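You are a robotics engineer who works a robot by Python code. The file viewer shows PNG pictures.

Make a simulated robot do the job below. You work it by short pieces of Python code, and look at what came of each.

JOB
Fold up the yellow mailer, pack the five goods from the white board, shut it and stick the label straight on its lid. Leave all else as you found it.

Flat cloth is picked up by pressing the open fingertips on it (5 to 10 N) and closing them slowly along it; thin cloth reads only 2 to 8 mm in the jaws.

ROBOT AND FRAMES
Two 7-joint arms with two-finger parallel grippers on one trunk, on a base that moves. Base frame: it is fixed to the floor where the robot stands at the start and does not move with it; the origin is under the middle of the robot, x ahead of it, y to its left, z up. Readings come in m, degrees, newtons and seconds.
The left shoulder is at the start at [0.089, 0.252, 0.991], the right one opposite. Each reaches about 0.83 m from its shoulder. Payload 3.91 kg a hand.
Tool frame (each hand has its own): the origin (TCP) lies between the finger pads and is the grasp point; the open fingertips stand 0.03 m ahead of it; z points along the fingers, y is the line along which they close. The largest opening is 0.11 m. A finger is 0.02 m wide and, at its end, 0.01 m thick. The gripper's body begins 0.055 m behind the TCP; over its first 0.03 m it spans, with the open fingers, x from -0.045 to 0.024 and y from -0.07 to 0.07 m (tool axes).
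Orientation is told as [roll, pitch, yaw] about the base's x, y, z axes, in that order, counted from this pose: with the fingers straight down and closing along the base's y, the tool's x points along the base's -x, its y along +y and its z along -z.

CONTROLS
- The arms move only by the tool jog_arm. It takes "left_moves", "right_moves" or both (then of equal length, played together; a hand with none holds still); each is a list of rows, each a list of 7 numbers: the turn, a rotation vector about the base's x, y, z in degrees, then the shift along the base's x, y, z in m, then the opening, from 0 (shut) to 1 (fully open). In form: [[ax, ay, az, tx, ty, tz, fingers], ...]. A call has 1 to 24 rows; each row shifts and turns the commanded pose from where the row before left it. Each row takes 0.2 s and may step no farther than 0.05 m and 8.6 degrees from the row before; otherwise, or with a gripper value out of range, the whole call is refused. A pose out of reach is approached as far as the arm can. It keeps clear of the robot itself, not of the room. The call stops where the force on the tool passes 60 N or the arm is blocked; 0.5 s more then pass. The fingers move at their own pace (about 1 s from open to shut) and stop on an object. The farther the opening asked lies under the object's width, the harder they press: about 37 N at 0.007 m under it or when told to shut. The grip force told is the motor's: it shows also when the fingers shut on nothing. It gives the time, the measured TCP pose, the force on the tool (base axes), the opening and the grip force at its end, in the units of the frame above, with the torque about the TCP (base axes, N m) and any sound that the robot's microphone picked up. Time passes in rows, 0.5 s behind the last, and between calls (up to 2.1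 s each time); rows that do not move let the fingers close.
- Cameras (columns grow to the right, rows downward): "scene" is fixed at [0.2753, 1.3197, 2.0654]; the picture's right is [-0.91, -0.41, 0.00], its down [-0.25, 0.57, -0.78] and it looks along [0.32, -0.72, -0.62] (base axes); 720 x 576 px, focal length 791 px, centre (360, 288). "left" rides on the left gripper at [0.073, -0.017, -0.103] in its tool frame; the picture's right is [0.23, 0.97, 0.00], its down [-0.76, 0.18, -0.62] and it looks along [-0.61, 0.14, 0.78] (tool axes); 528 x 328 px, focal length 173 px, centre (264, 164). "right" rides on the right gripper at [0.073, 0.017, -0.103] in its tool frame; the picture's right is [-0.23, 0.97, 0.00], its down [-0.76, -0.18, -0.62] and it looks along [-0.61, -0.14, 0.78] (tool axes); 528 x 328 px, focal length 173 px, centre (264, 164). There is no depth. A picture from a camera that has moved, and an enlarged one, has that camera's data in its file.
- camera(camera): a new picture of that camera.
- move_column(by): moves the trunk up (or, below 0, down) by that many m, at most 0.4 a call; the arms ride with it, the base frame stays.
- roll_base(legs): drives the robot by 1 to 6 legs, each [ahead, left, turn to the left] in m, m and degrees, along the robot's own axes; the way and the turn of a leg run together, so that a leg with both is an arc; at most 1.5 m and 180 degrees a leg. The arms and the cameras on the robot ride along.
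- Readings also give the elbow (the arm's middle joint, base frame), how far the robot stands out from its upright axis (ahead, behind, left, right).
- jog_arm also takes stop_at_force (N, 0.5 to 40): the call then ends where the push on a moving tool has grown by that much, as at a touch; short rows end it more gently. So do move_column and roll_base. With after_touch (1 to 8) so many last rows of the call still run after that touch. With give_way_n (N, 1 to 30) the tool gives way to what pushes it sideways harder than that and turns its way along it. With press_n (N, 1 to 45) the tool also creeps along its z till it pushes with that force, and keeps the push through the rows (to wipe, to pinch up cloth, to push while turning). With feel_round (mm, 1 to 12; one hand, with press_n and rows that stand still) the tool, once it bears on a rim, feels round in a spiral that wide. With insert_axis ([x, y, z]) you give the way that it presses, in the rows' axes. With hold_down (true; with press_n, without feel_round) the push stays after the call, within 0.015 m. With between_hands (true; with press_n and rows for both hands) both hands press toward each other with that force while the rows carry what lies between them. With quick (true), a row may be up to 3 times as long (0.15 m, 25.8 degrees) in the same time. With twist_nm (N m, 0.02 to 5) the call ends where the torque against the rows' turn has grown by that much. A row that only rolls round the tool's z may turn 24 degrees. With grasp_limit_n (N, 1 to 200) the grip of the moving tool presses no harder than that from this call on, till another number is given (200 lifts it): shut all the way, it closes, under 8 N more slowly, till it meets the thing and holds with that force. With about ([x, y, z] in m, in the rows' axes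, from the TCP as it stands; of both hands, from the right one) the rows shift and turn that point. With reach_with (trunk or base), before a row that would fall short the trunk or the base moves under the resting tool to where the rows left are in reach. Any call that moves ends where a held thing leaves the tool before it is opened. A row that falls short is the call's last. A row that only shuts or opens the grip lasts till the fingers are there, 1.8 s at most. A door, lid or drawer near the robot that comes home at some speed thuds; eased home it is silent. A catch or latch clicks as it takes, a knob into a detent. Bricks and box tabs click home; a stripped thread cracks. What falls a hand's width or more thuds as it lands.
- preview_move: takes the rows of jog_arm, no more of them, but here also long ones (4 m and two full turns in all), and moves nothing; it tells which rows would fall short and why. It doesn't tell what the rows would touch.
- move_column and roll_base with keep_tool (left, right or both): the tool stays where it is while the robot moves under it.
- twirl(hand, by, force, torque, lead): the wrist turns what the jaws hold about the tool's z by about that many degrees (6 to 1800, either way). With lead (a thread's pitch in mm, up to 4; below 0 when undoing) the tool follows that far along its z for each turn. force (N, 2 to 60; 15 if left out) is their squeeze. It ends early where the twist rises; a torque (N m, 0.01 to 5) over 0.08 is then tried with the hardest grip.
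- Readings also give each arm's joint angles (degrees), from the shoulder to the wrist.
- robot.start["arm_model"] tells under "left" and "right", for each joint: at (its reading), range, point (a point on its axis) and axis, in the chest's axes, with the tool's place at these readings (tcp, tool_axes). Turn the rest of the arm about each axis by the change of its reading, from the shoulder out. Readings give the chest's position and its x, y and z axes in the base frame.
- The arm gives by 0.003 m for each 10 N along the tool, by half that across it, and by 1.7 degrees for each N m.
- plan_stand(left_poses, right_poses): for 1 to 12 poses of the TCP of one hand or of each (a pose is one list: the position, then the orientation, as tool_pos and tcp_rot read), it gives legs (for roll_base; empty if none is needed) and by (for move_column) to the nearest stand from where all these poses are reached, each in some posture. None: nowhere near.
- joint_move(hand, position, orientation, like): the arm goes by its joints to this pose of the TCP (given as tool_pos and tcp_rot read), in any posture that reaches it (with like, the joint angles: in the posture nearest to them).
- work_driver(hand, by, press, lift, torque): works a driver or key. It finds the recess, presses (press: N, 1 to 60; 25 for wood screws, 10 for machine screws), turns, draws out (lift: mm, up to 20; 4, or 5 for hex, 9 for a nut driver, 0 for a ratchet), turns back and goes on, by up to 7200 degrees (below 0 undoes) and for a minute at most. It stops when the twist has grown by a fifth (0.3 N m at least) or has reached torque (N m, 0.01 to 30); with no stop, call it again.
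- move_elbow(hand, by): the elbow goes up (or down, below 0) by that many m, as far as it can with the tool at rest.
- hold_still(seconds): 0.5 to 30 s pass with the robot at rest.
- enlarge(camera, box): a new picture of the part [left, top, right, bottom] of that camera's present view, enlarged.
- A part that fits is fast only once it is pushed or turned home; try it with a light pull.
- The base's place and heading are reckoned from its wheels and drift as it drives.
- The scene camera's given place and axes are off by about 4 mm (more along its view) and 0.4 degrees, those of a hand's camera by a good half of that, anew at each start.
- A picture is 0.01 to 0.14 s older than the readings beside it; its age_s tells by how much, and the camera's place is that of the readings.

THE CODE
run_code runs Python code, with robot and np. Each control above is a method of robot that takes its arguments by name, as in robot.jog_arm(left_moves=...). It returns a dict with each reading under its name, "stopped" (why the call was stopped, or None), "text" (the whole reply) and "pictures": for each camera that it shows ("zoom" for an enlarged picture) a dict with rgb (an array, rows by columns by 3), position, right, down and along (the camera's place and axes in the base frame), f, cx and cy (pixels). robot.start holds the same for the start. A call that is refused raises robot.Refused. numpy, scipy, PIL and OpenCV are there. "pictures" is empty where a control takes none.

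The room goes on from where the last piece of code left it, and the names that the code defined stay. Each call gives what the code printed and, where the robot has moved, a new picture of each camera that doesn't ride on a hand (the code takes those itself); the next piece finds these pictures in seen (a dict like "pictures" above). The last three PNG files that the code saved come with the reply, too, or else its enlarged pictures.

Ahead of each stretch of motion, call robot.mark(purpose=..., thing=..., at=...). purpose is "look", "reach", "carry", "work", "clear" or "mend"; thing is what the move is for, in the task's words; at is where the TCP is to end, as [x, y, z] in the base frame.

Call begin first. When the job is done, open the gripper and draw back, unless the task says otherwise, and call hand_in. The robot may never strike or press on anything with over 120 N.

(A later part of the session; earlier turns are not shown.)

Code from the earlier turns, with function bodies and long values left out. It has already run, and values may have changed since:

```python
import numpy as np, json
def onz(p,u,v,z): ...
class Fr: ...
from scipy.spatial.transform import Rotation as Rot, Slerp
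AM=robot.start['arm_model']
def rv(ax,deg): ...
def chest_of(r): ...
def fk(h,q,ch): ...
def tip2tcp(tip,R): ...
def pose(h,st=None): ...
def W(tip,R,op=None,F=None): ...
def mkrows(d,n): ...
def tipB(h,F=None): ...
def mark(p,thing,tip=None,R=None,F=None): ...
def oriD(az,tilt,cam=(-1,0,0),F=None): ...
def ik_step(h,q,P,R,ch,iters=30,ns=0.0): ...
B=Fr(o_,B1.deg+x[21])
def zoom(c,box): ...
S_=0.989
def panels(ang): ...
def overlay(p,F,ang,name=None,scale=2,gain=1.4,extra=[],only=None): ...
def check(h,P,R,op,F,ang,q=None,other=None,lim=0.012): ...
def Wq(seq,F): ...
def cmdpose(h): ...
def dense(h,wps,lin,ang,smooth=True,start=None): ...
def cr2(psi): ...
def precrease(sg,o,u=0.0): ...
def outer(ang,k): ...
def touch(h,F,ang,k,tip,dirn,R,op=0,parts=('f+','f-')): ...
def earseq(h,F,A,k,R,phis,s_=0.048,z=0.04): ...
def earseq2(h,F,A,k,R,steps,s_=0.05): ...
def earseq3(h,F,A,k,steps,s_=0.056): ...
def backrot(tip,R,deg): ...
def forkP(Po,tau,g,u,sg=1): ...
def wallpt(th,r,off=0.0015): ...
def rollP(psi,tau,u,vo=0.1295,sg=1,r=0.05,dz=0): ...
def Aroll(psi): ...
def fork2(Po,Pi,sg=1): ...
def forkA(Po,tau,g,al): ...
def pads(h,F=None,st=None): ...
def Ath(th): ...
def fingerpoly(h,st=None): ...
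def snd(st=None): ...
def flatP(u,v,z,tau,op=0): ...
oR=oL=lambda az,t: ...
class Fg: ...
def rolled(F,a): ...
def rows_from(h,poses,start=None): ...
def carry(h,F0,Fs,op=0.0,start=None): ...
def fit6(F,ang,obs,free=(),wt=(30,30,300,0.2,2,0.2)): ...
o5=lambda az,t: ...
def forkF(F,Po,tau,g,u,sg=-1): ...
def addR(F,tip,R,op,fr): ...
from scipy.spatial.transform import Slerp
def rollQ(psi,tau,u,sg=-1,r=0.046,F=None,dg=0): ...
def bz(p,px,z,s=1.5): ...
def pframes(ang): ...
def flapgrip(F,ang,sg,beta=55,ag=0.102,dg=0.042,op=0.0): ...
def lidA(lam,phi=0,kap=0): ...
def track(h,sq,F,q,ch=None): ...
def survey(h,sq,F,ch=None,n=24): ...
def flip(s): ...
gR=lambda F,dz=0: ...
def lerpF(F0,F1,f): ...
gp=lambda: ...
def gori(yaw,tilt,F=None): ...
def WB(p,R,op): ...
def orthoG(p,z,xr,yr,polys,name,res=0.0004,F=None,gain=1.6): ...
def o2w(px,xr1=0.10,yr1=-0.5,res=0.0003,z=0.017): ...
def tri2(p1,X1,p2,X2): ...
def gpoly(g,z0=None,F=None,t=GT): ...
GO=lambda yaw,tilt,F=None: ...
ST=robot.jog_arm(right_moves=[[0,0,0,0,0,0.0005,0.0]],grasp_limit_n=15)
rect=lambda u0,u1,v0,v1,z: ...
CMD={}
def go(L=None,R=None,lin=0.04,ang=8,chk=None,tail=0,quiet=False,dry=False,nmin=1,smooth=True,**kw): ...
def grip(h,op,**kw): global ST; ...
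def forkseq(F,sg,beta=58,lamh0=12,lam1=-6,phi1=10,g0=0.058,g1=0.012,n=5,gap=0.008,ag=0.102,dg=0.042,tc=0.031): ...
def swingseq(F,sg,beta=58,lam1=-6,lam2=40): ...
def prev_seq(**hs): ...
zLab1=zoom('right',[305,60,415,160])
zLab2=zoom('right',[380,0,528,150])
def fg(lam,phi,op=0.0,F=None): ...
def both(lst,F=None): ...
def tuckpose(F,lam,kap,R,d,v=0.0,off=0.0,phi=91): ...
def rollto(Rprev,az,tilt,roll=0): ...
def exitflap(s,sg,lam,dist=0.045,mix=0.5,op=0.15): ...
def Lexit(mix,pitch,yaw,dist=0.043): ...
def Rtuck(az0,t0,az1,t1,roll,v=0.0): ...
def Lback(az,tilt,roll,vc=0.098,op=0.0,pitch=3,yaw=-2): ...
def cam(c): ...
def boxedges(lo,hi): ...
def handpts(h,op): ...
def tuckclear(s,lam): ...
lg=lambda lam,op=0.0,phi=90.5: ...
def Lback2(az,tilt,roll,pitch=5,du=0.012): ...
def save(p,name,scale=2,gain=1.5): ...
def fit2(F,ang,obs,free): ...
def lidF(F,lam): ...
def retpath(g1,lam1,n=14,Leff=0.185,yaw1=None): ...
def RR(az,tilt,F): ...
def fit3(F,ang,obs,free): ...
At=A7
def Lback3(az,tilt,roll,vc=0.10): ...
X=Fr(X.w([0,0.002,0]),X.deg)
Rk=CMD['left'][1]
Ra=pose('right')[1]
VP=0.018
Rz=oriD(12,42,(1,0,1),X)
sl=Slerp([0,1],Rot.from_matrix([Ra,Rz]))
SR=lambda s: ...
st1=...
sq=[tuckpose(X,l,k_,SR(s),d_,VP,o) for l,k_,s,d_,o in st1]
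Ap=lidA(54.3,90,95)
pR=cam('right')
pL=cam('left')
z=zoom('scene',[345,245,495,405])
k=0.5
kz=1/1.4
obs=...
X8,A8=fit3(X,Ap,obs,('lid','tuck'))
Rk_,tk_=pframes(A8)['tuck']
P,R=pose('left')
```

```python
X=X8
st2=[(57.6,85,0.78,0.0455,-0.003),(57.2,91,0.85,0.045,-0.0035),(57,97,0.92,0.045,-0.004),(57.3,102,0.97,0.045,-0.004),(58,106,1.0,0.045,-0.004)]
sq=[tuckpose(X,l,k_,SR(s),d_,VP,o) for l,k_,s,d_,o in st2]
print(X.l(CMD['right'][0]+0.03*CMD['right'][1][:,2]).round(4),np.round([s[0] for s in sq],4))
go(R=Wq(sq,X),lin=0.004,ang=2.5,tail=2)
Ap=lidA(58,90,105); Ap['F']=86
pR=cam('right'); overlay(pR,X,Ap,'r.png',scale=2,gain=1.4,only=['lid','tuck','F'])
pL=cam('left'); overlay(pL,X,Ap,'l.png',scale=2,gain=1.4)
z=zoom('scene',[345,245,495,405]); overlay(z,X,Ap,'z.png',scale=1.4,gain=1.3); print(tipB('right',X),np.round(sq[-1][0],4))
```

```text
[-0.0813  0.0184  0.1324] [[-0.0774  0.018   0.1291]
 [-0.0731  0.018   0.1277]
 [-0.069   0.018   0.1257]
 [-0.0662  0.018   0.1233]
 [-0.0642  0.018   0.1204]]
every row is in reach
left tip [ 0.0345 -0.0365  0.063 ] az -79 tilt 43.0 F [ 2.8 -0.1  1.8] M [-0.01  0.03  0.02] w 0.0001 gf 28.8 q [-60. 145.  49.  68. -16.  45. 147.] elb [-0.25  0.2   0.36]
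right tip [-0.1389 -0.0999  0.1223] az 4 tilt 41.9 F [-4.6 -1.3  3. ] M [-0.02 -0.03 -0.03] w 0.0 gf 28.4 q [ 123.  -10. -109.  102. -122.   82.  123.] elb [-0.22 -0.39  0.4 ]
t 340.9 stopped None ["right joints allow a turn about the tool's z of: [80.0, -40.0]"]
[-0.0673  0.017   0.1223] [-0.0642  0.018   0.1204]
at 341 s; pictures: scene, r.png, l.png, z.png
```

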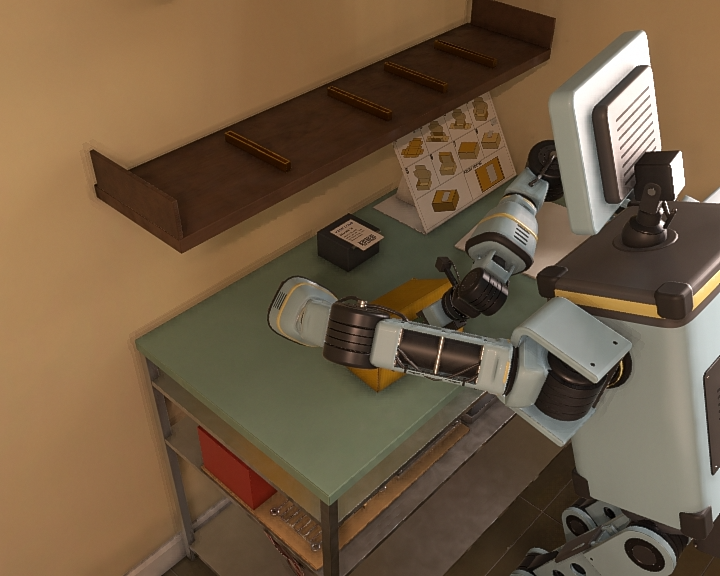

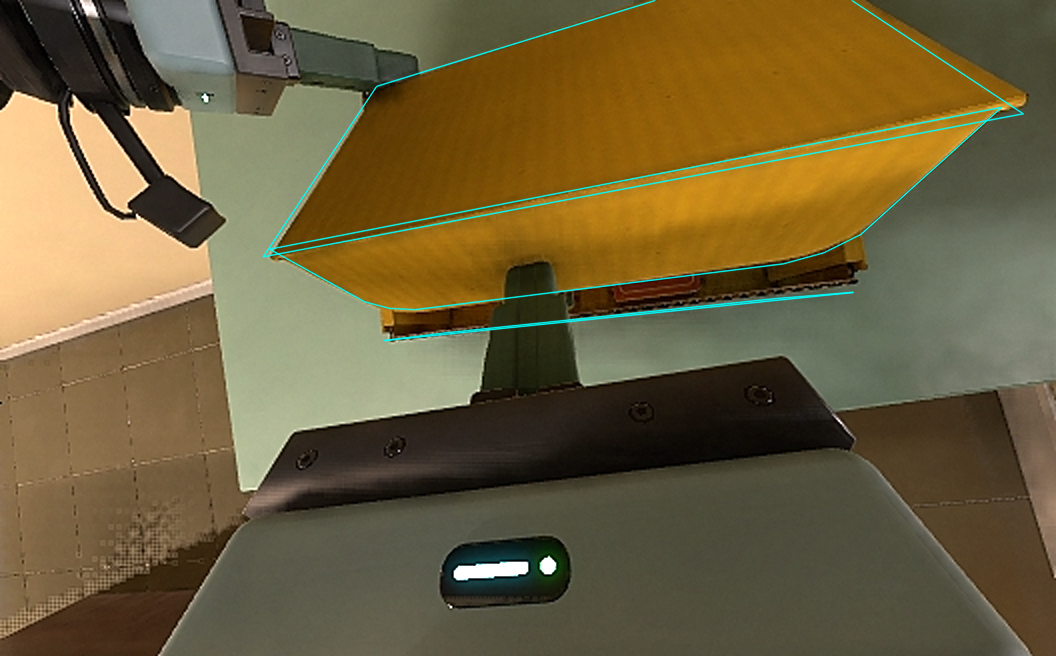

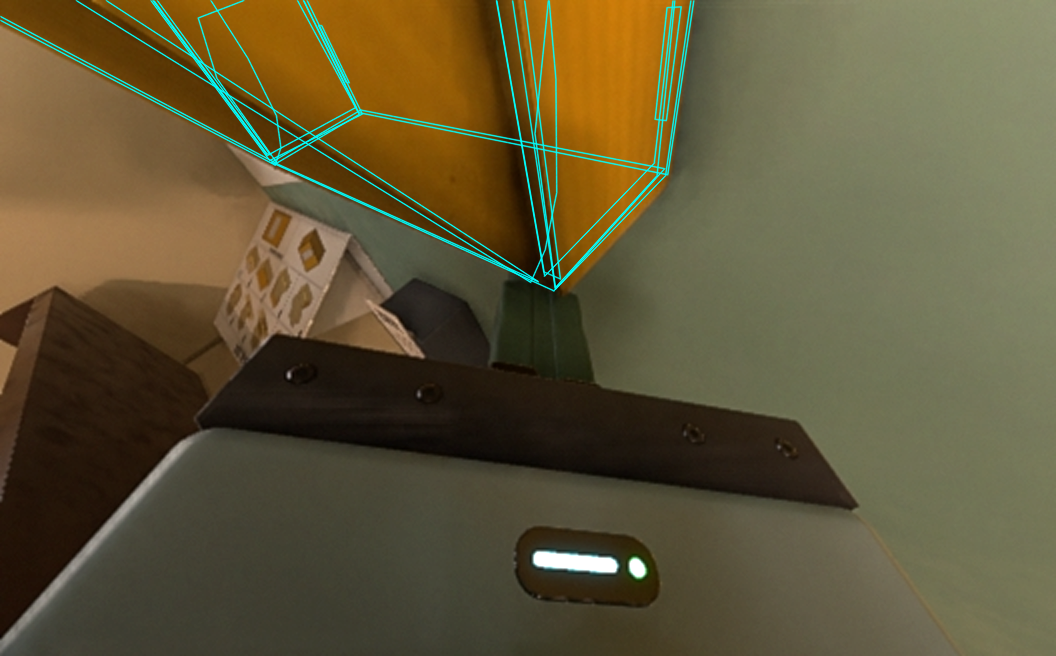

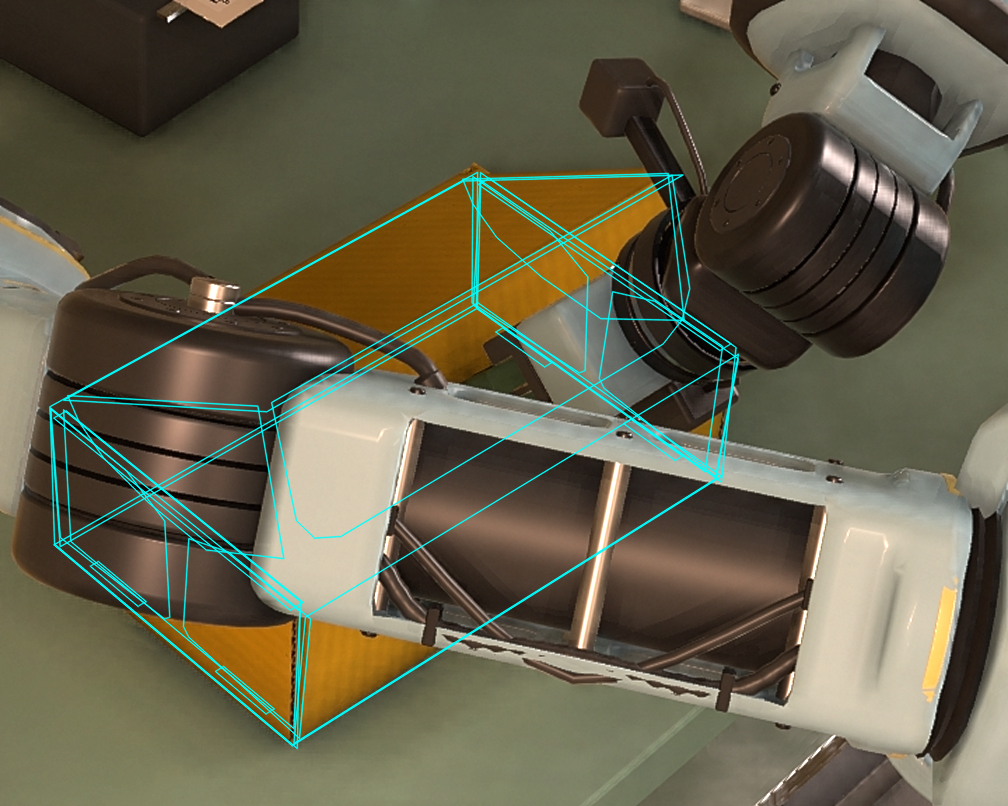

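```python
X=Fr(X.w([0.002,0,0]),X.deg+0.9)
st3=[(60,106,-0.003),(62,106.5,-0.003),(64,106,-0.003),(66,105.5,-0.003),(68,104.5,-0.003),(70,103.5,-0.003)]
sq=[tuckpose(X,l,k_,CMD['right'][1],0.045,VP,o) for l,k_,o in st3]
print(X.l(CMD['right'][0]+0.03*CMD['right'][1][:,2]).round(4),np.round([s[0] for s in sq],4))
mark('work','tuck flap of the lid',sq[-1][0],sq[-1][1],X)
go(R=Wq(sq,X),lin=0.005,stop_at_force=7)
Ap=lidA(70,90,103); Ap['F']=86
pR=cam('right'); overlay(pR,X,Ap,'r.png',scale=2,gain=1.4,only=['lid','tuck','F']); save(pR,'r0.png')
z=zoom('scene',[345,245,495,405]); overlay(z,X,Ap,'z.png',scale=1.4,gain=1.3); print(tipB('right',X),np.round(sq[-1][0],4))
```

```text
[-0.0659  0.019   0.1204] [[-0.0666  0.018   0.1155]
 [-0.0677  0.018   0.1102]
 [-0.0692  0.018   0.105 ]
 [-0.0705  0.018   0.0998]
 [-0.072   0.018   0.0946]
 [-0.0733  0.018   0.0894]]
every row is in reach
left tip [ 0.0344 -0.0365  0.0631] az -79 tilt 43.0 F [ 2.2 -0.6  3.6] M [-0.02  0.02  0.03] w 0.0001 gf 28.8 q [-61. 145.  49.  68. -16.  45. 147.] elb [-0.25  0.2   0.36]
right tip [-0.145  -0.0998  0.0913] az 5 tilt 42.0 F [-4.4  1.   2.8] M [0.02 0.02 0.03] w 0.0 gf 29.2 q [ 120.  -11. -112.  102. -125.   80.  126.] elb [-0.23 -0.38  0.38]
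t 342.9 stopped None ["right joints allow a turn about the tool's z of: [80.0, -30.0]"]
[-0.0752  0.0177  0.0913] [-0.0733  0.018   0.0894]
at 343 s; pictures: scene, r.png, r0.png, z.png
```

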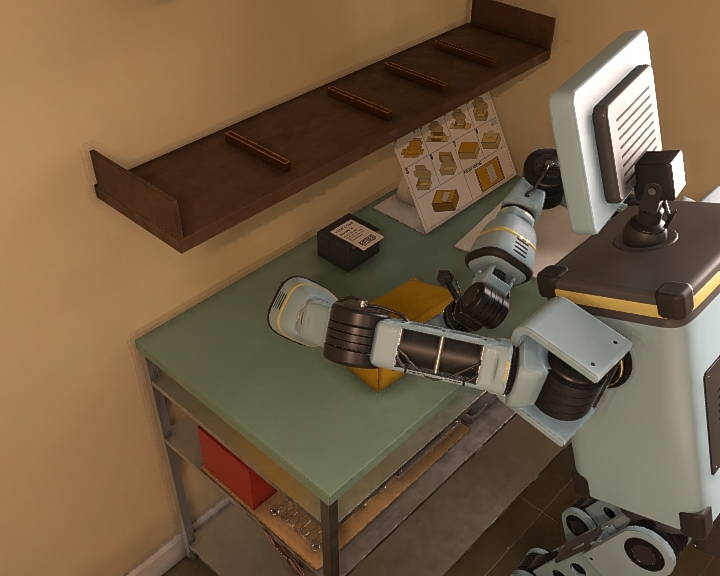

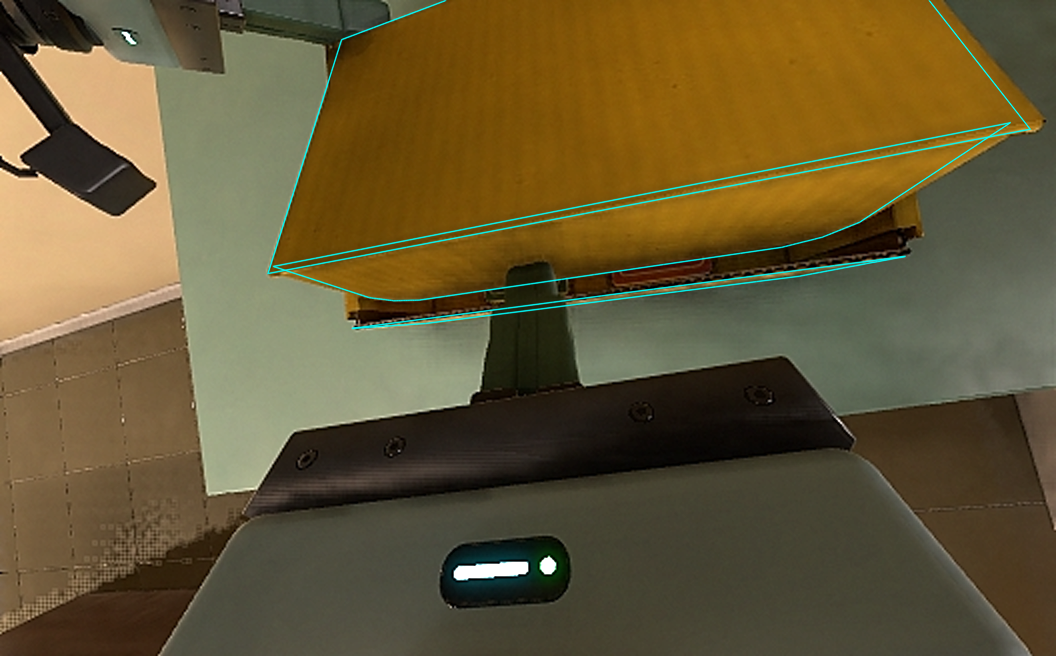

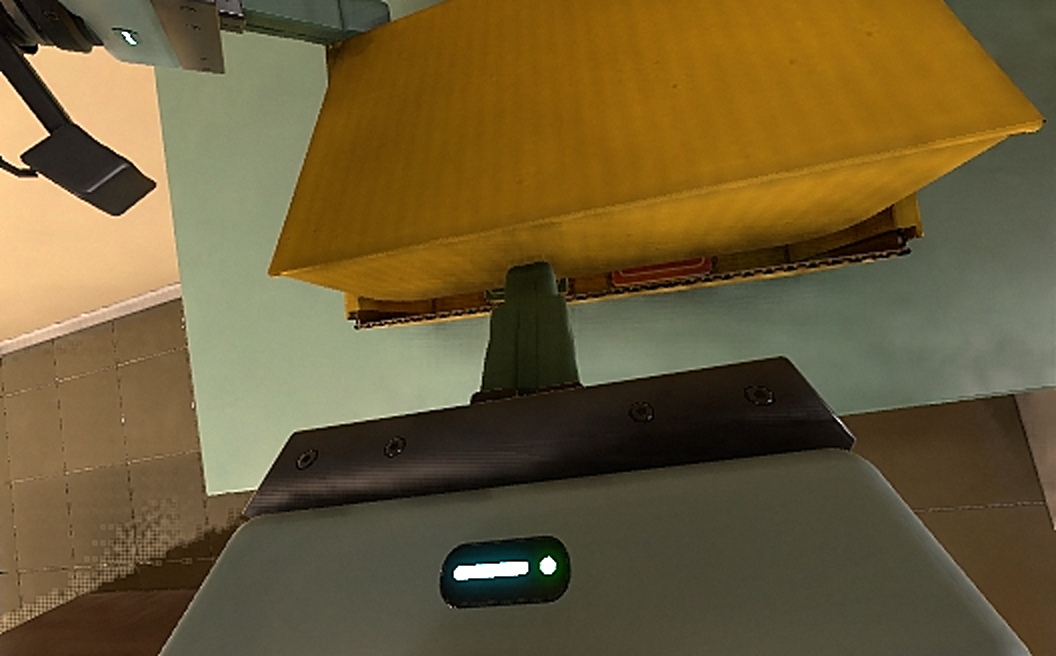

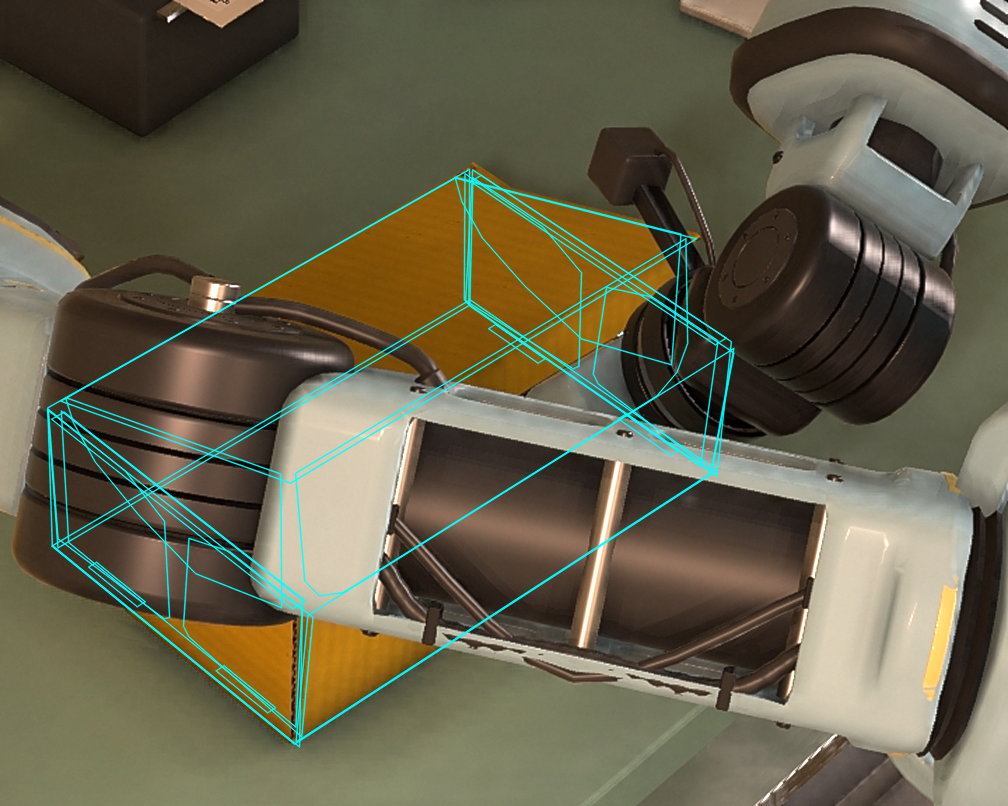

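```python
Rp=oriD(25,28,(1,0,1),X); Rc=CMD['right'][1]; Rm=Slerp([0,1],Rot.from_matrix([Rc,Rp]))
def lidpose(lam,R,a=0.128,v=0.0,off=0.0):
    ang=lidA(lam,90,95);Rk,tk=pframes(ang)['lid'];p=Rk@np.array([0.16*S_+a,v,0.0])+tk;n=-Rk[:,2];Rl=X.R.T@R
    return list(p+n*(0.01*(abs(Rl[:,0]@n)+abs(Rl[:,1]@n))+off-0.001)),R,0.0,ang
Ap=lidA(69,90,96)
sq=[([-0.087,VP,0.092],Rc,0,Ap),([-0.097,VP,0.105],Rc,0,Ap),([-0.093,0.012,0.142],Rm(0.4).as_matrix(),0,Ap),([-0.066,0.005,0.16],Rm(0.85).as_matrix(),0,Ap),lidpose(69,Rp,off=0.012)]
mark('reach','mailer lid',sq[-1][0],Rp,X)
go(R=Wq(sq,X),lin=0.012,ang=4,chk=Ap)
pR=cam('right'); overlay(pR,X,Ap,'r.png',scale=2,gain=1.4,only=['lid','tuck','F'])
z=zoom('scene',[345,245,495,405]); overlay(z,X,Ap,'z.png',scale=1.4,gain=1.3); print(tipB('right',X))
```

```text
1 right [-0.085  0.018  0.091] f+~F 9, f+~tuck 7, f-~F 10, f-~tuck 8
every row is in reach
left tip [ 0.0344 -0.038   0.0621] az -79 tilt 43.0 F [ 2.6 -0.5  2.6] M [-0.03  0.03  0.02] w 0.0001 gf 29.2 q [-61. 145.  49.  68. -16.  45. 147.] elb [-0.26  0.2   0.36]
right tip [-0.1019 -0.1218  0.1448] az 19 tilt 27.9 F [ 0.5 -0.8  0.6] M [-0.01 -0.01  0.  ] w 0.0 gf 28.5 q [ 121.    2. -101.   97. -108.   72.   99.] elb [-0.22 -0.46  0.4 ]
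t 346.0 stopped None ["right joints allow a turn about the tool's z of: [110.0, -270.0]"]
[-0.0301 -0.      0.1448]
at 346 s; pictures: scene, r.png, z.png
```

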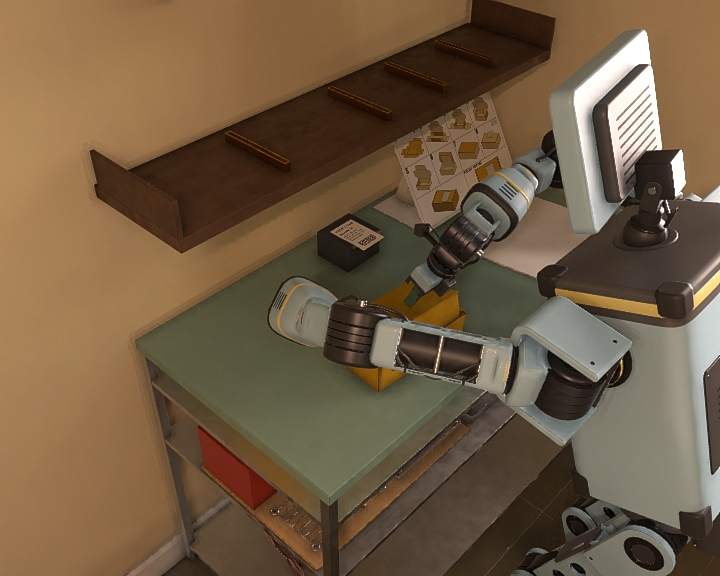

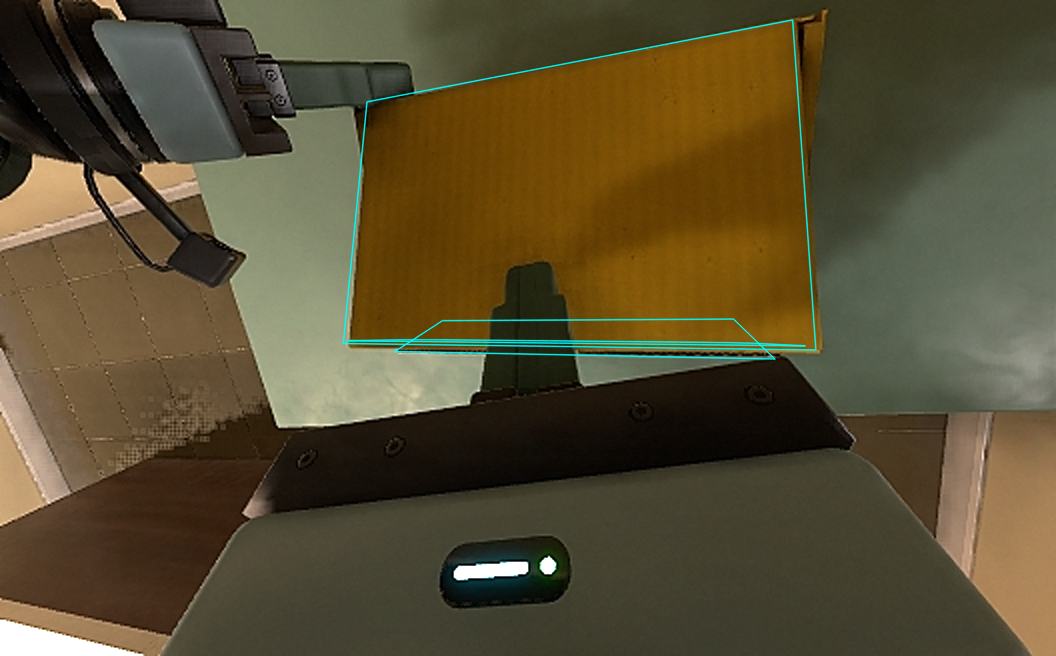

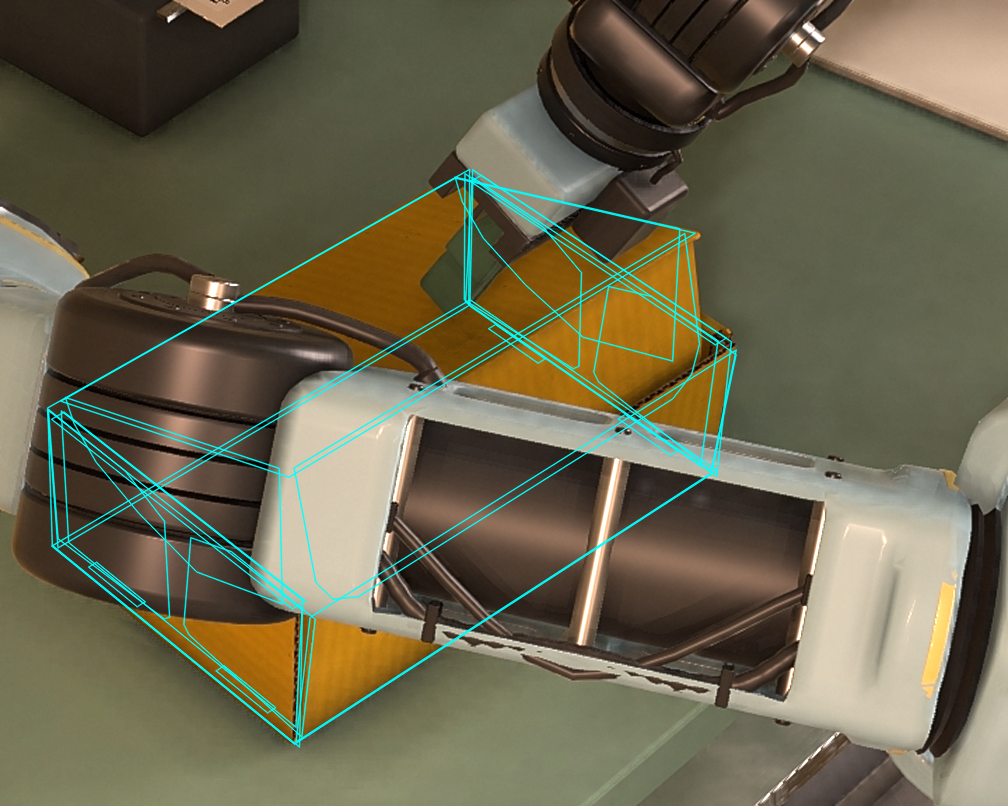

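```python
sq=[lidpose(l,Rp) for l in (70,75,80,85,88,91,93)]
mark('work','mailer lid',lidpose(90,Rp)[0],Rp,X)
go(R=Wq(sq,X),lin=0.006,stop_at_force=12)
print(tipB('right',X),np.round(lidpose(90,Rp)[0],4))
Ap=lidA(90,90,90); Ap['F']=86
pR=cam('right'); overlay(pR,X,Ap,'r.png',scale=2,gain=1.4,only=['lid','F'])
pL=cam('left'); save(pL,'l.png')
z=zoom('scene',[345,245,495,405]); save(z,'z.png',1.4)
```

```text
every row is in reach
left tip [ 0.0337 -0.037   0.0635] az -79 tilt 43.0 F [ 0.2 -0.3  0.2] M [-0.02  0.02  0.01] w 0.0001 gf 28.5 q [-60. 145.  49.  68. -16.  45. 147.] elb [-0.26  0.2   0.36]
right tip [-0.117  -0.1214  0.0834] az 20 tilt 28.2 F [ 1.4 -2.2  8.6] M [-0.02 -0.09  0.02] w 0.0 gf 29.0 q [ 117.    1. -106.   99. -116.   69.  105.] elb [-0.21 -0.45  0.36]
t 349.1 stopped None ["right joints allow a turn about the tool's z of: [110.0, -220.0]"]
[-0.0453 -0.0011  0.0834] [-0.0447  0.      0.0869]
at 349 s; pictures: scene, r.png, l.png, z.png
```

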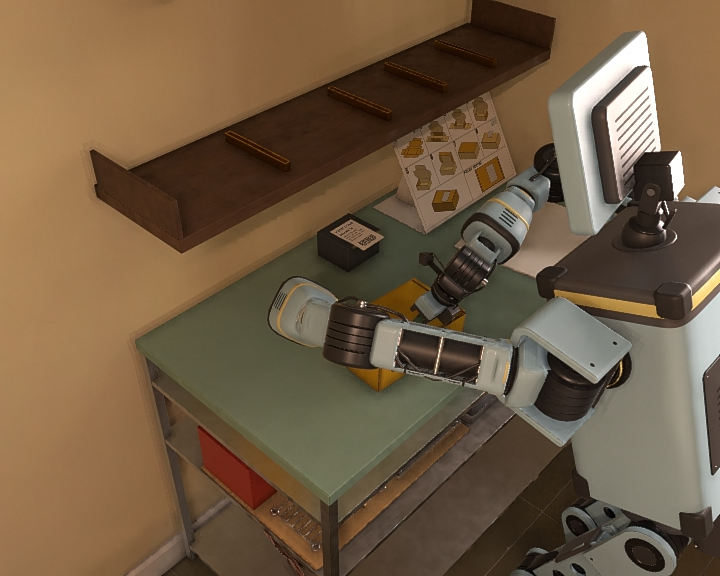

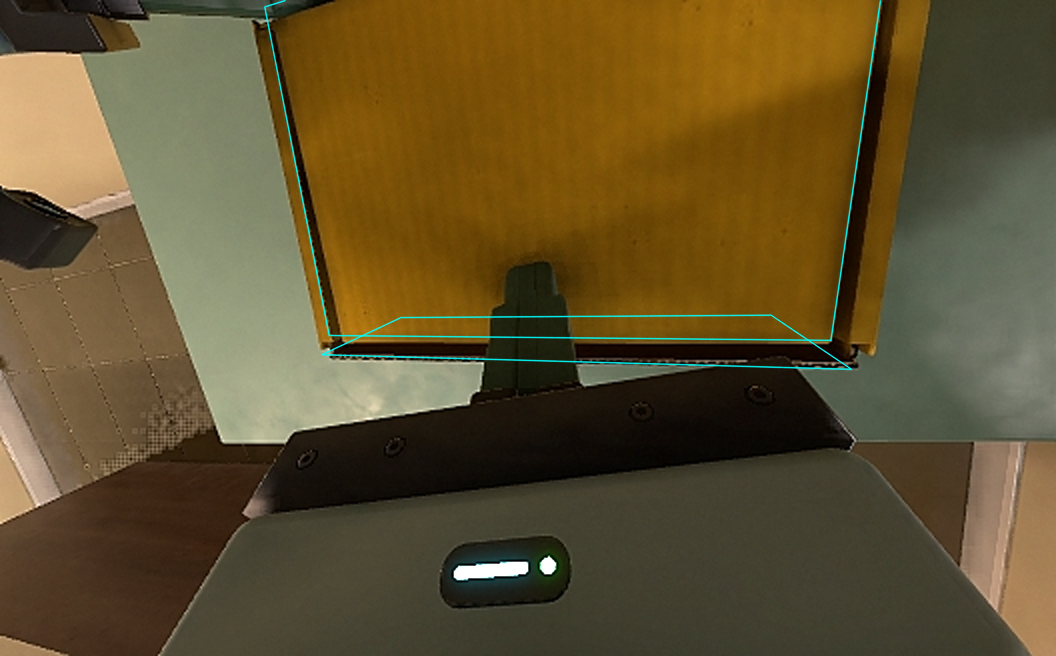

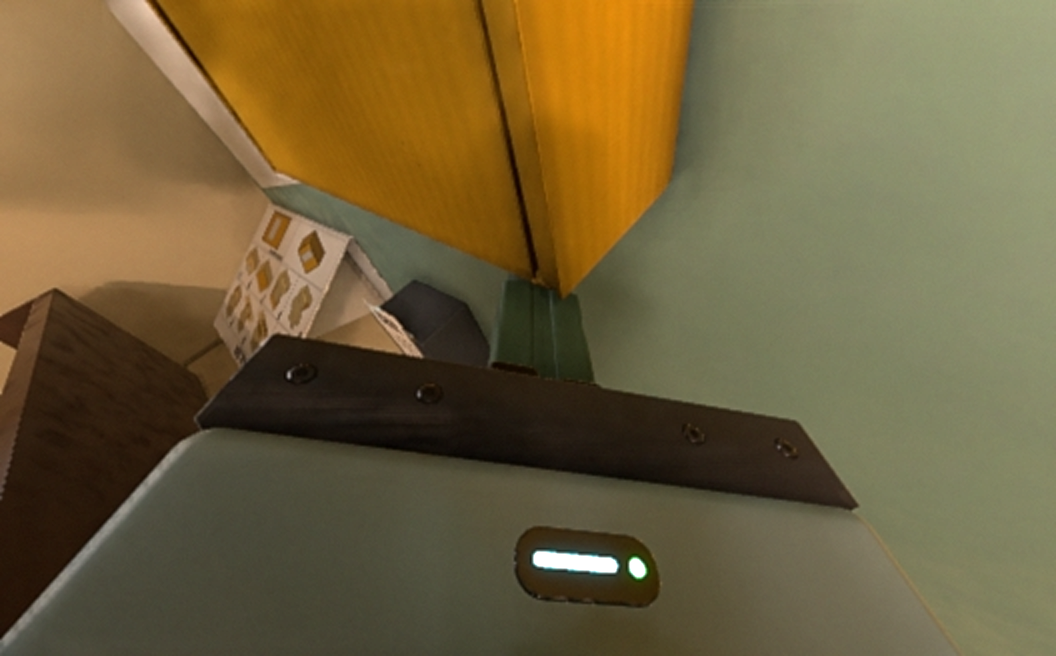

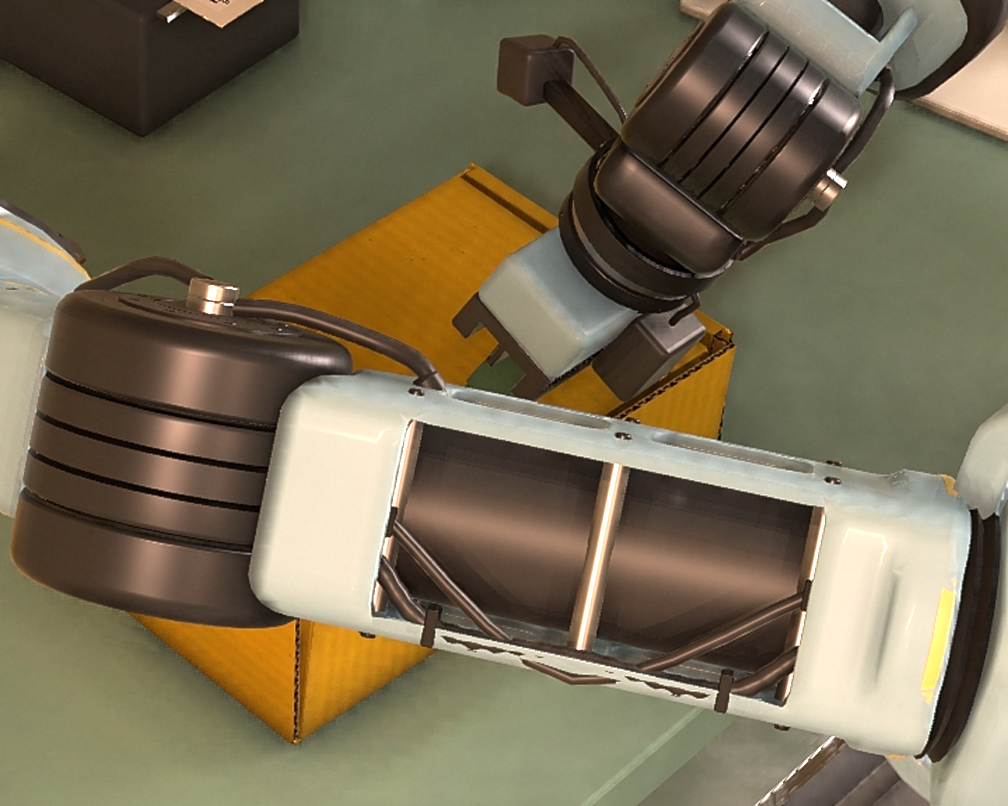

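```python
zS=zoom('scene',[305,200,395,272]); save(zS,'z.png',1.5,1.6); save(zLab1,'l1.png',2,1.8); save(zLab2,'l2.png',2,1.8)
```

```text
at 349 s; pictures: z.png, l1.png, l2.png
```

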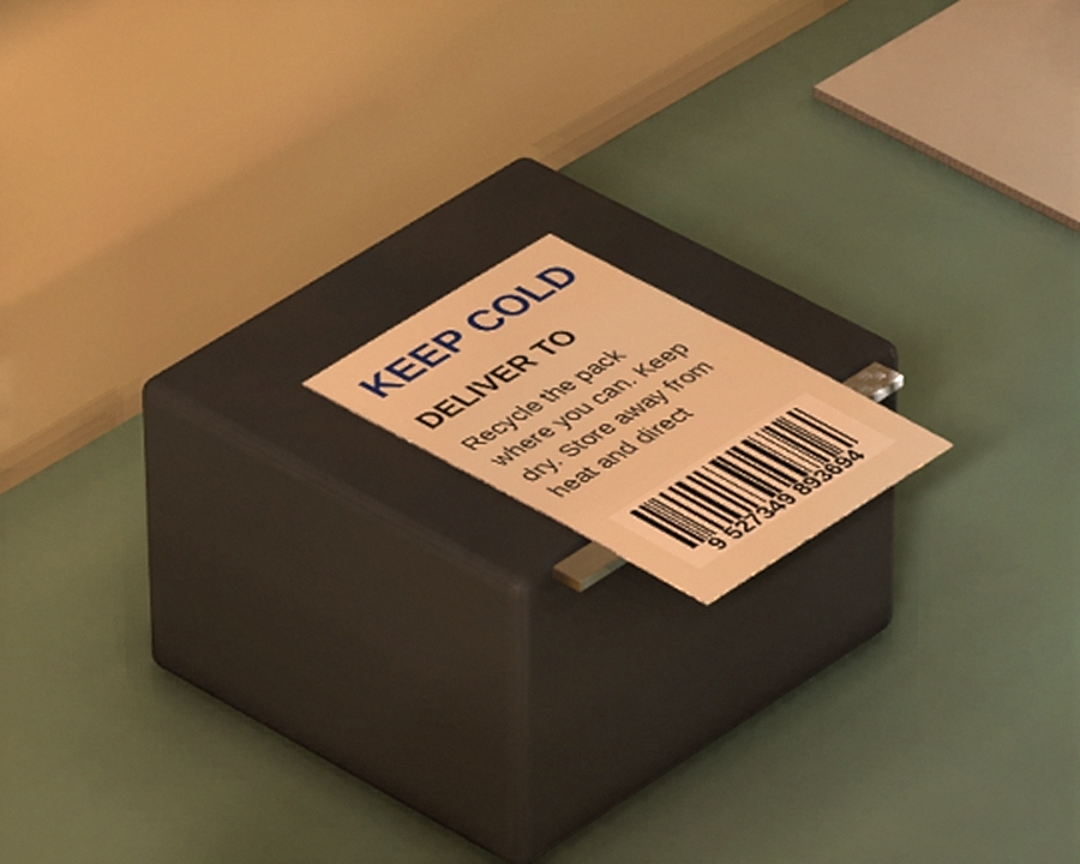

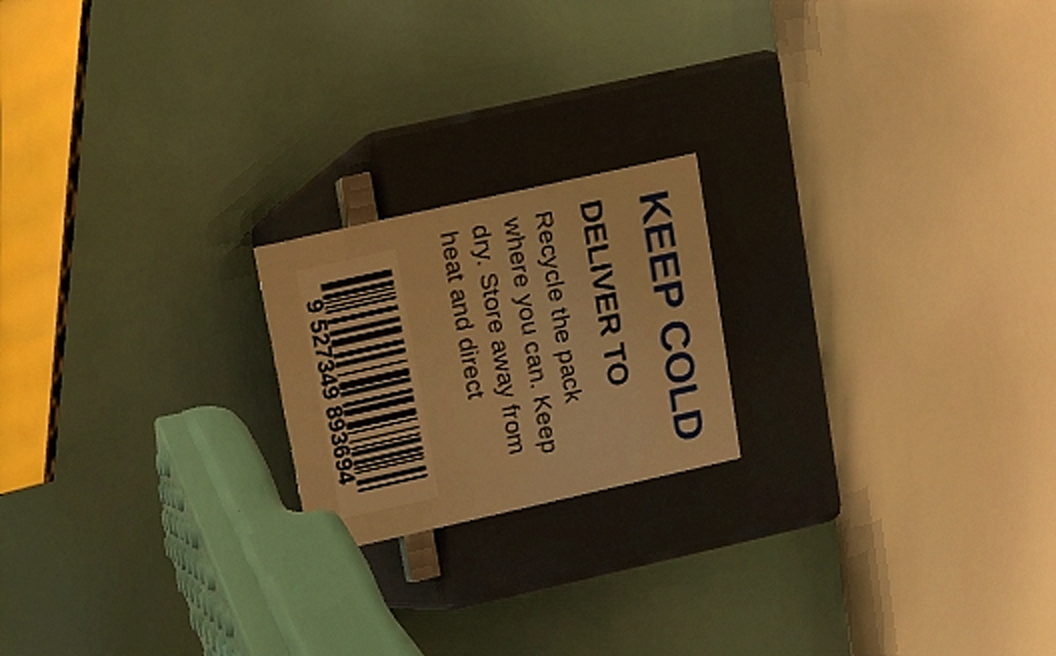

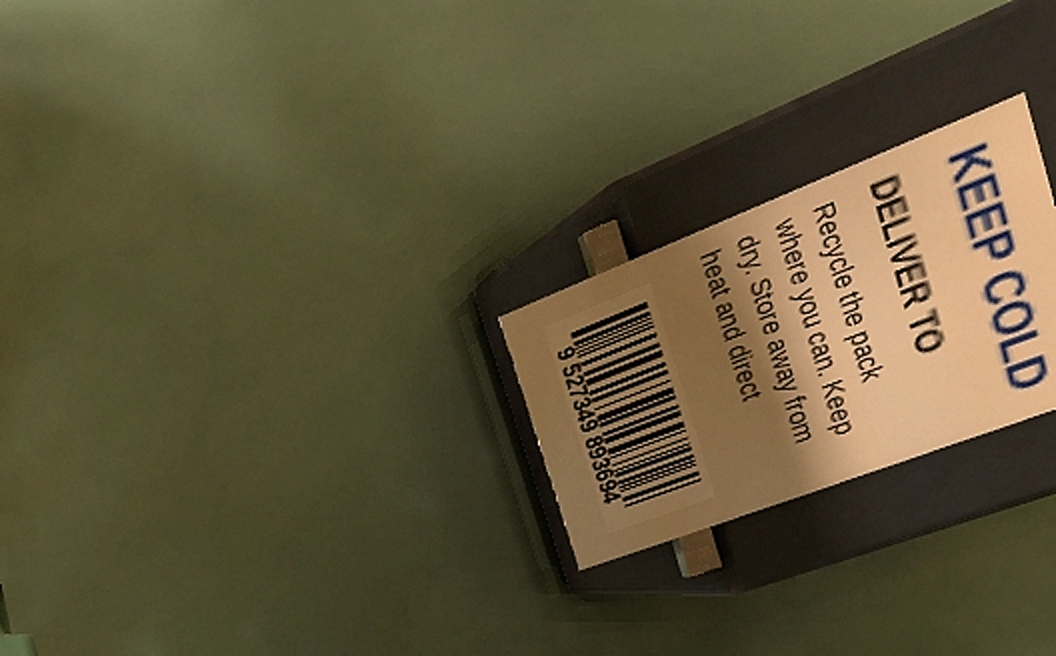

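```python
def tri(views):
    A_=np.zeros((3,3));b_=np.zeros(3);rs=[]
    for p,(px,py) in views:
        d=np.array(p['along'])+np.array(p['right'])*(px-p['cx'])/p['f']+np.array(p['down'])*(py-p['cy'])/p['f'];d/=np.linalg.norm(d)
        M=np.eye(3)-np.outer(d,d);A_+=M;b_+=M@np.array(p['position']);rs.append((M,np.array(p['position'])))
    x=np.linalg.solve(A_,b_);return B.l(x).round(4),[round(1000*np.linalg.norm(M@(x-o)),1) for M,o in rs]
s=lambda a,b:(zS,(a/1.5,b/1.5)); a1=lambda a,b:(zLab1,(a/2,b/2)); a2=lambda a,b:(zLab2,(a/2,b/2))
C={'NL':[s(706,605),a1(253,248),a2(498,317)],'NR':[s(954,445),a2(579,570)],'FL':[s(302,384),a1(695,153),a2(1024,93)],'FR':[s(550,233),a1(741,457)],
   'barL':[s(579,584),a1(340,178),a2(581,232)],'barR':[s(904,379),a1(410,582),a2(690,577)]}
for k_,v in C.items():
    print(k_,tri(v), [B.l(onz(p,*uv,B.o[2]+0.074)).round(4)[:2].tolist() for p,uv in v])
```

```text
NL (array([ 0.1586, -0.266 ,  0.0742]), [np.float64(2.7), np.float64(1.5), np.float64(2.3)]) [[0.1622, -0.2668], [0.1583, -0.2675], [0.1563, -0.2654]]
NR (array([ 0.158 , -0.3398,  0.0773]), [np.float64(1.8), np.float64(1.8)]) [[0.1632, -0.3433], [0.1578, -0.341]]
FL (array([ 0.2732, -0.2643,  0.0741]), [np.float64(3.0), np.float64(1.4), np.float64(2.4)]) [[0.2776, -0.2663], [0.2721, -0.2655], [0.2703, -0.2635]]
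FR (array([ 0.2754, -0.3408,  0.075 ]), [np.float64(1.8), np.float64(1.8)]) [[0.279, -0.3428], [0.2739, -0.341]]
barL (array([ 0.1826, -0.2536,  0.0738]), [np.float64(2.7), np.float64(1.7), np.float64(2.7)]) [[0.186, -0.2544], [0.1823, -0.2553], [0.1797, -0.2527]]
barR (array([ 0.1839, -0.3532,  0.0743]), [np.float64(2.1), np.float64(1.2), np.float64(1.7)]) [[0.1869, -0.354], [0.1836, -0.3543], [0.1822, -0.3526]]
at 349 s; pictures: none, as the robot has not moved
```

```python
LB=Fr(B.w([0.216,-0.3035,0]),B.deg+0.7); LZ=0.0748; LL,LW=0.116,0.0755
print('box',B.l(X.o).round(4),X.deg-B.deg)
def labR(F,delta,side=-1,tilt=0.0):
    "hand level, yawed delta from the label's long axis, jaws vertical, camera to the right (side -1); the whole tilted nose down about the label's short axis"
    z=np.array([np.cos(np.radians(delta)),np.sin(np.radians(delta)),0]);x=side*np.array([-z[1],z[0],0])
    return F.R@rv([0,1,0],tilt+1e-9)@np.stack([x,np.cross(z,x),z],1)
OV=0.015
def pickpose(delta,side,back=0.0,op=0.2,dz=0.0):
    R=labR(LB,delta,side);t=np.array([-LL/2+OV,0,LZ+dz])-back*(LB.R.T@R[:,2]);return (tip2tcp(LB.w(t),R),R,op)
def placepose(F,delta,side,tilt,h=0.0,vc=-0.02,zl=0.0815,op=0.0):
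    R=labR(F,delta,side,tilt);a=np.radians(tilt);t=np.array([LL/2+0.004-(LL-OV)*np.cos(a),vc,zl+h+(LL-OV)*np.sin(a)]);return (tip2tcp(F.w(t),R),R,op)
qR=np.array(ST['right_joint angles'],float);qL=np.array(ST['left_joint angles'],float);ch=chest_of(ST)
def tr(h,ps,q):
    st=fk(h,q,ch)[:2];rg=np.array(AM[h]['range']);out=[];em=0;mm=999
    for p_ in ps:
        d=dense(h,[p_],0.03,8,start=st);rows,P,Rs=mkrows(d,int(d[0])+1)
        for p,Rm in zip(P,Rs): q,e=ik_step(h,q,p,Rm,ch,ns=1.5);em=max(em,e);mm=min(mm,np.minimum(q-rg[:,0],rg[:,1]-q).min())
        st=(P[-1],Rs[-1]);out.append(q.round(0))
    return round(em,3),round(mm),out
Ac=lidA(91,90,89);Ac['F']=86
for side in (-1,1):
    for delta in (15,25,35):
        Rk=labR(LB,delta,side);Rm=Slerp([0,1],Rot.from_matrix([CMD['right'][1],Rk]))
        ps=[W([-0.045,-0.01,0.12],CMD['right'][1],0,X),WB([-0.02,-0.3,0.15],Rm(0.5).as_matrix(),0.1),pickpose(delta,side,0.07,dz=0.02),pickpose(delta,side),pickpose(delta,side,0.04,0,0.08),placepose(X,delta,side,13,0.04),placepose(X,delta,side,13)]
        e,m,o=tr('right',ps,qR.copy());print(side,delta,e,m,o[3],o[-1],'|',check('right',*ps[3],X,Ac,o[3],None,0.02),'|',check('right',*ps[-1],X,Ac,o[-1],None,0.012))
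        print('    ',robot.preview_move(right_moves=rows_from('right',ps,CMD['right'])[0])['text'][:200])
for az in (-100,-80,-60,-40):
    for tilt in (20,35,50,60):
        R=rollto(CMD['left'][1],az,tilt,0);p=W([0.048,-0.02,0.088],R,0,X)
        e,m,o=tr('left',[W([0.1,0.11,0.13],CMD['left'][1],0,X),p],qL.copy());print('L',az,tilt,e,m,o[-1],robot.preview_move(left_moves=rows_from('left',[W([0.1,0.11,0.13],CMD['left'][1],0,X),p],CMD['left'])[0])['text'][:170])
```

```text
box [-0.0719 -0.1247  0.    ] -5.56920024545785
-1 15 0.089 0 [  53.  -12.   -2.   63. -131.   10.   33.] [   3.  -23.  -26.  112. -164.   16.   51.] | f+~DISP 13, f-~DISP 14, body~TABLE 18, wrist~TABLE 19, arm~TABLE 12 | 
     right hand would fall short: row 6, 7 (row 6: the arm would meet the robot's body; short by 0.302 m and 14.0 degrees; another posture of the arm reaches the last pose; with reach_with the robot looks 
-1 25 0.062 0 [  62.   11.  -39.   60. -119.   -0.   61.] [   5.  -23.  -25.  115. -164.   27.   55.] | f+~DISP 11, f-~DISP 13, body~TABLE 18, wrist~TABLE 19, arm~TABLE 17 | 
     every row is in reach
-1 35 0.0 22 [  85.   21.  -92.   53. -106.  -22.   92.] [ 61.  18. -78. 118. -25. -62. -15.] | f+~DISP 10, f-~DISP 11, body~TABLE 18, wrist~TABLE 19 | 
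     every row is in reach
1 15 0.081 0 [ 115.   -3. -147.   63. -164.   50.   47.] [ 122.  -16. -133.  111. -159.   96.   55.] | f+~DISP 14, f-~DISP 13, body~TABLE 18, cam~Bk 2, cam~lid 7, cam~eBR 2, cam~dR 9, cam~sR 1, cam~tR 2, cam~iR 5, wrist~TABLE 19 | 
     right hand would fall short: row 3, 4, 5, 6 (row 3: joint 3, 5 at its end (1 is at the shoulder); short by 0.088 m and 36.0 degrees; another posture of the arm reaches the last pose; with reach_with t
1 25 0.11 0 [ 118.   -1. -147.   64. -164.   39.   43.] [ 131.  -20. -143.  115. -164.   88.   69.] | f+~DISP 13, f-~DISP 11, body~TABLE 18, wrist~TABLE 19 | 
     right hand would fall short: row 3, 4, 5, 6, 7 (row 3: joint 3, 5 at its end (1 is at the shoulder); short by 0.122 m and 49.0 degrees; another posture of the arm reaches the last pose; with reach_wit
1 35 0.09 0 [  81.   21.  -81.   53. -120.  -18.  -82.] [   8.  -23.  -24.  117. -164.   38. -122.] | f+~DISP 11, f-~DISP 10, body~TABLE 18, wrist~TABLE 19 | 
     right hand would fall short: row 3, 4, 5, 6, 7 (row 3: joint 3, 5 at its end (1 is at the shoulder); short by 0.155 m and 60.0 degrees; another posture of the arm reaches the last pose; with reach_wit
L -100 20 0.071 0 [-59. 147.  62.  82. -44.  52. 172.] left hand would fall short: row 2 (row 2: joint 2, 7 at its end (1 is at the shoulder); short by 0.091 m and 16.0 degrees; another posture of the arm reaches the last pos
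L -100 35 0.032 0 [-66. 147.  70.  78. -42.  56. 172.] left hand would fall short: row 2 (row 2: joint 2, 7 at its end (1 is at the shoulder); short by 0.058 m and 7.0 degrees; another posture of the arm reaches the last pose
L -100 50 0.021 0 [-66. 147.  65.  75. -26.  55. 161.] left hand would fall short: row 2 (row 2: joint 1, 2 at its end (1 is at the shoulder); short by 0.049 m and 7.0 degrees; another posture of the arm reaches the last pose
L -100 60 0.025 0 [-66. 147.  60.  73.  -9.  55. 147.] left hand would fall short: row 2 (row 2: joint 1, 2 at its end (1 is at the shoulder); short by 0.053 m and 10.0 degrees; another posture of the arm reaches the last pos
L -80 20 0.069 0 [-55. 147.  56.  86. -40.  43. 172.] left hand would fall short: row 2 (row 2: joint 2, 7 at its end (1 is at the shoulder); short by 0.09 m and 14.0 degrees; another posture of the arm reaches the last pose
L -80 35 0.024 0 [-57. 147.  56.  86. -36.  38. 172.] left hand would fall short: row 2 (row 2: joint 2, 7 at its end (1 is at the shoulder); short by 0.05 m and 3.0 degrees; another posture of the arm reaches the last pose;
L -80 50 0.0 0 [-58. 147.  52.  85. -14.  34. 153.] every row is in reach
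L -80 60 0.0 0 [-59. 147.  47.  83.  11.  37. 129.] every row is in reach
L -60 20 0.076 0 [-51. 147.  50.  91. -38.  34. 172.] left hand would fall short: row 2 (row 2: joint 2, 7 at its end (1 is at the shoulder); short by 0.095 m and 15.0 degrees; another posture of the arm reaches the last pos
L -60 35 0.035 0 [-50. 147.  46.  96. -32.  21. 172.] left hand would fall short: row 2 (row 2: joint 2, 7 at its end (1 is at the shoulder); short by 0.064 m and 5.0 degrees; another posture of the arm reaches the last pose
L -60 50 0.0 0 [-50. 147.  43. 100.  -7.   8. 149.] every row is in reach
L -60 60 0.0 0 [-59. 140.  51. 100.  23.   8. 111.] every row is in reach
L -40 20 0.09 0 [-48. 147.  45.  95. -37.  27. 172.] left hand would fall short: row 2 (row 2: joint 2, 7 at its end (1 is at the shoulder); short by 0.102 m and 18.0 degrees; another posture of the arm reaches the last pos
L -40 35 0.06 0 [-46. 147.  39. 102. -32.   8. 172.] left hand would fall short: row 2 (row 2: joint 2, 7 at its end (1 is at the shoulder); short by 0.084 m and 12.0 degrees; another posture of the arm reaches the last pos
L -40 50 0.0 0 [-55. 143.  52. 110.  32. -22. 105.] left hand would fall short: row 2 (row 2: joint 2, 7 at its end (1 is at the shoulder); short by 0.055 m and 8.0 degrees; another posture of the arm reaches the last pose
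L -40 60 0.0 0 [-65. 137.  60. 112.   7. -23. 121.] every row is in reach
at 349 s; pictures: scene
```

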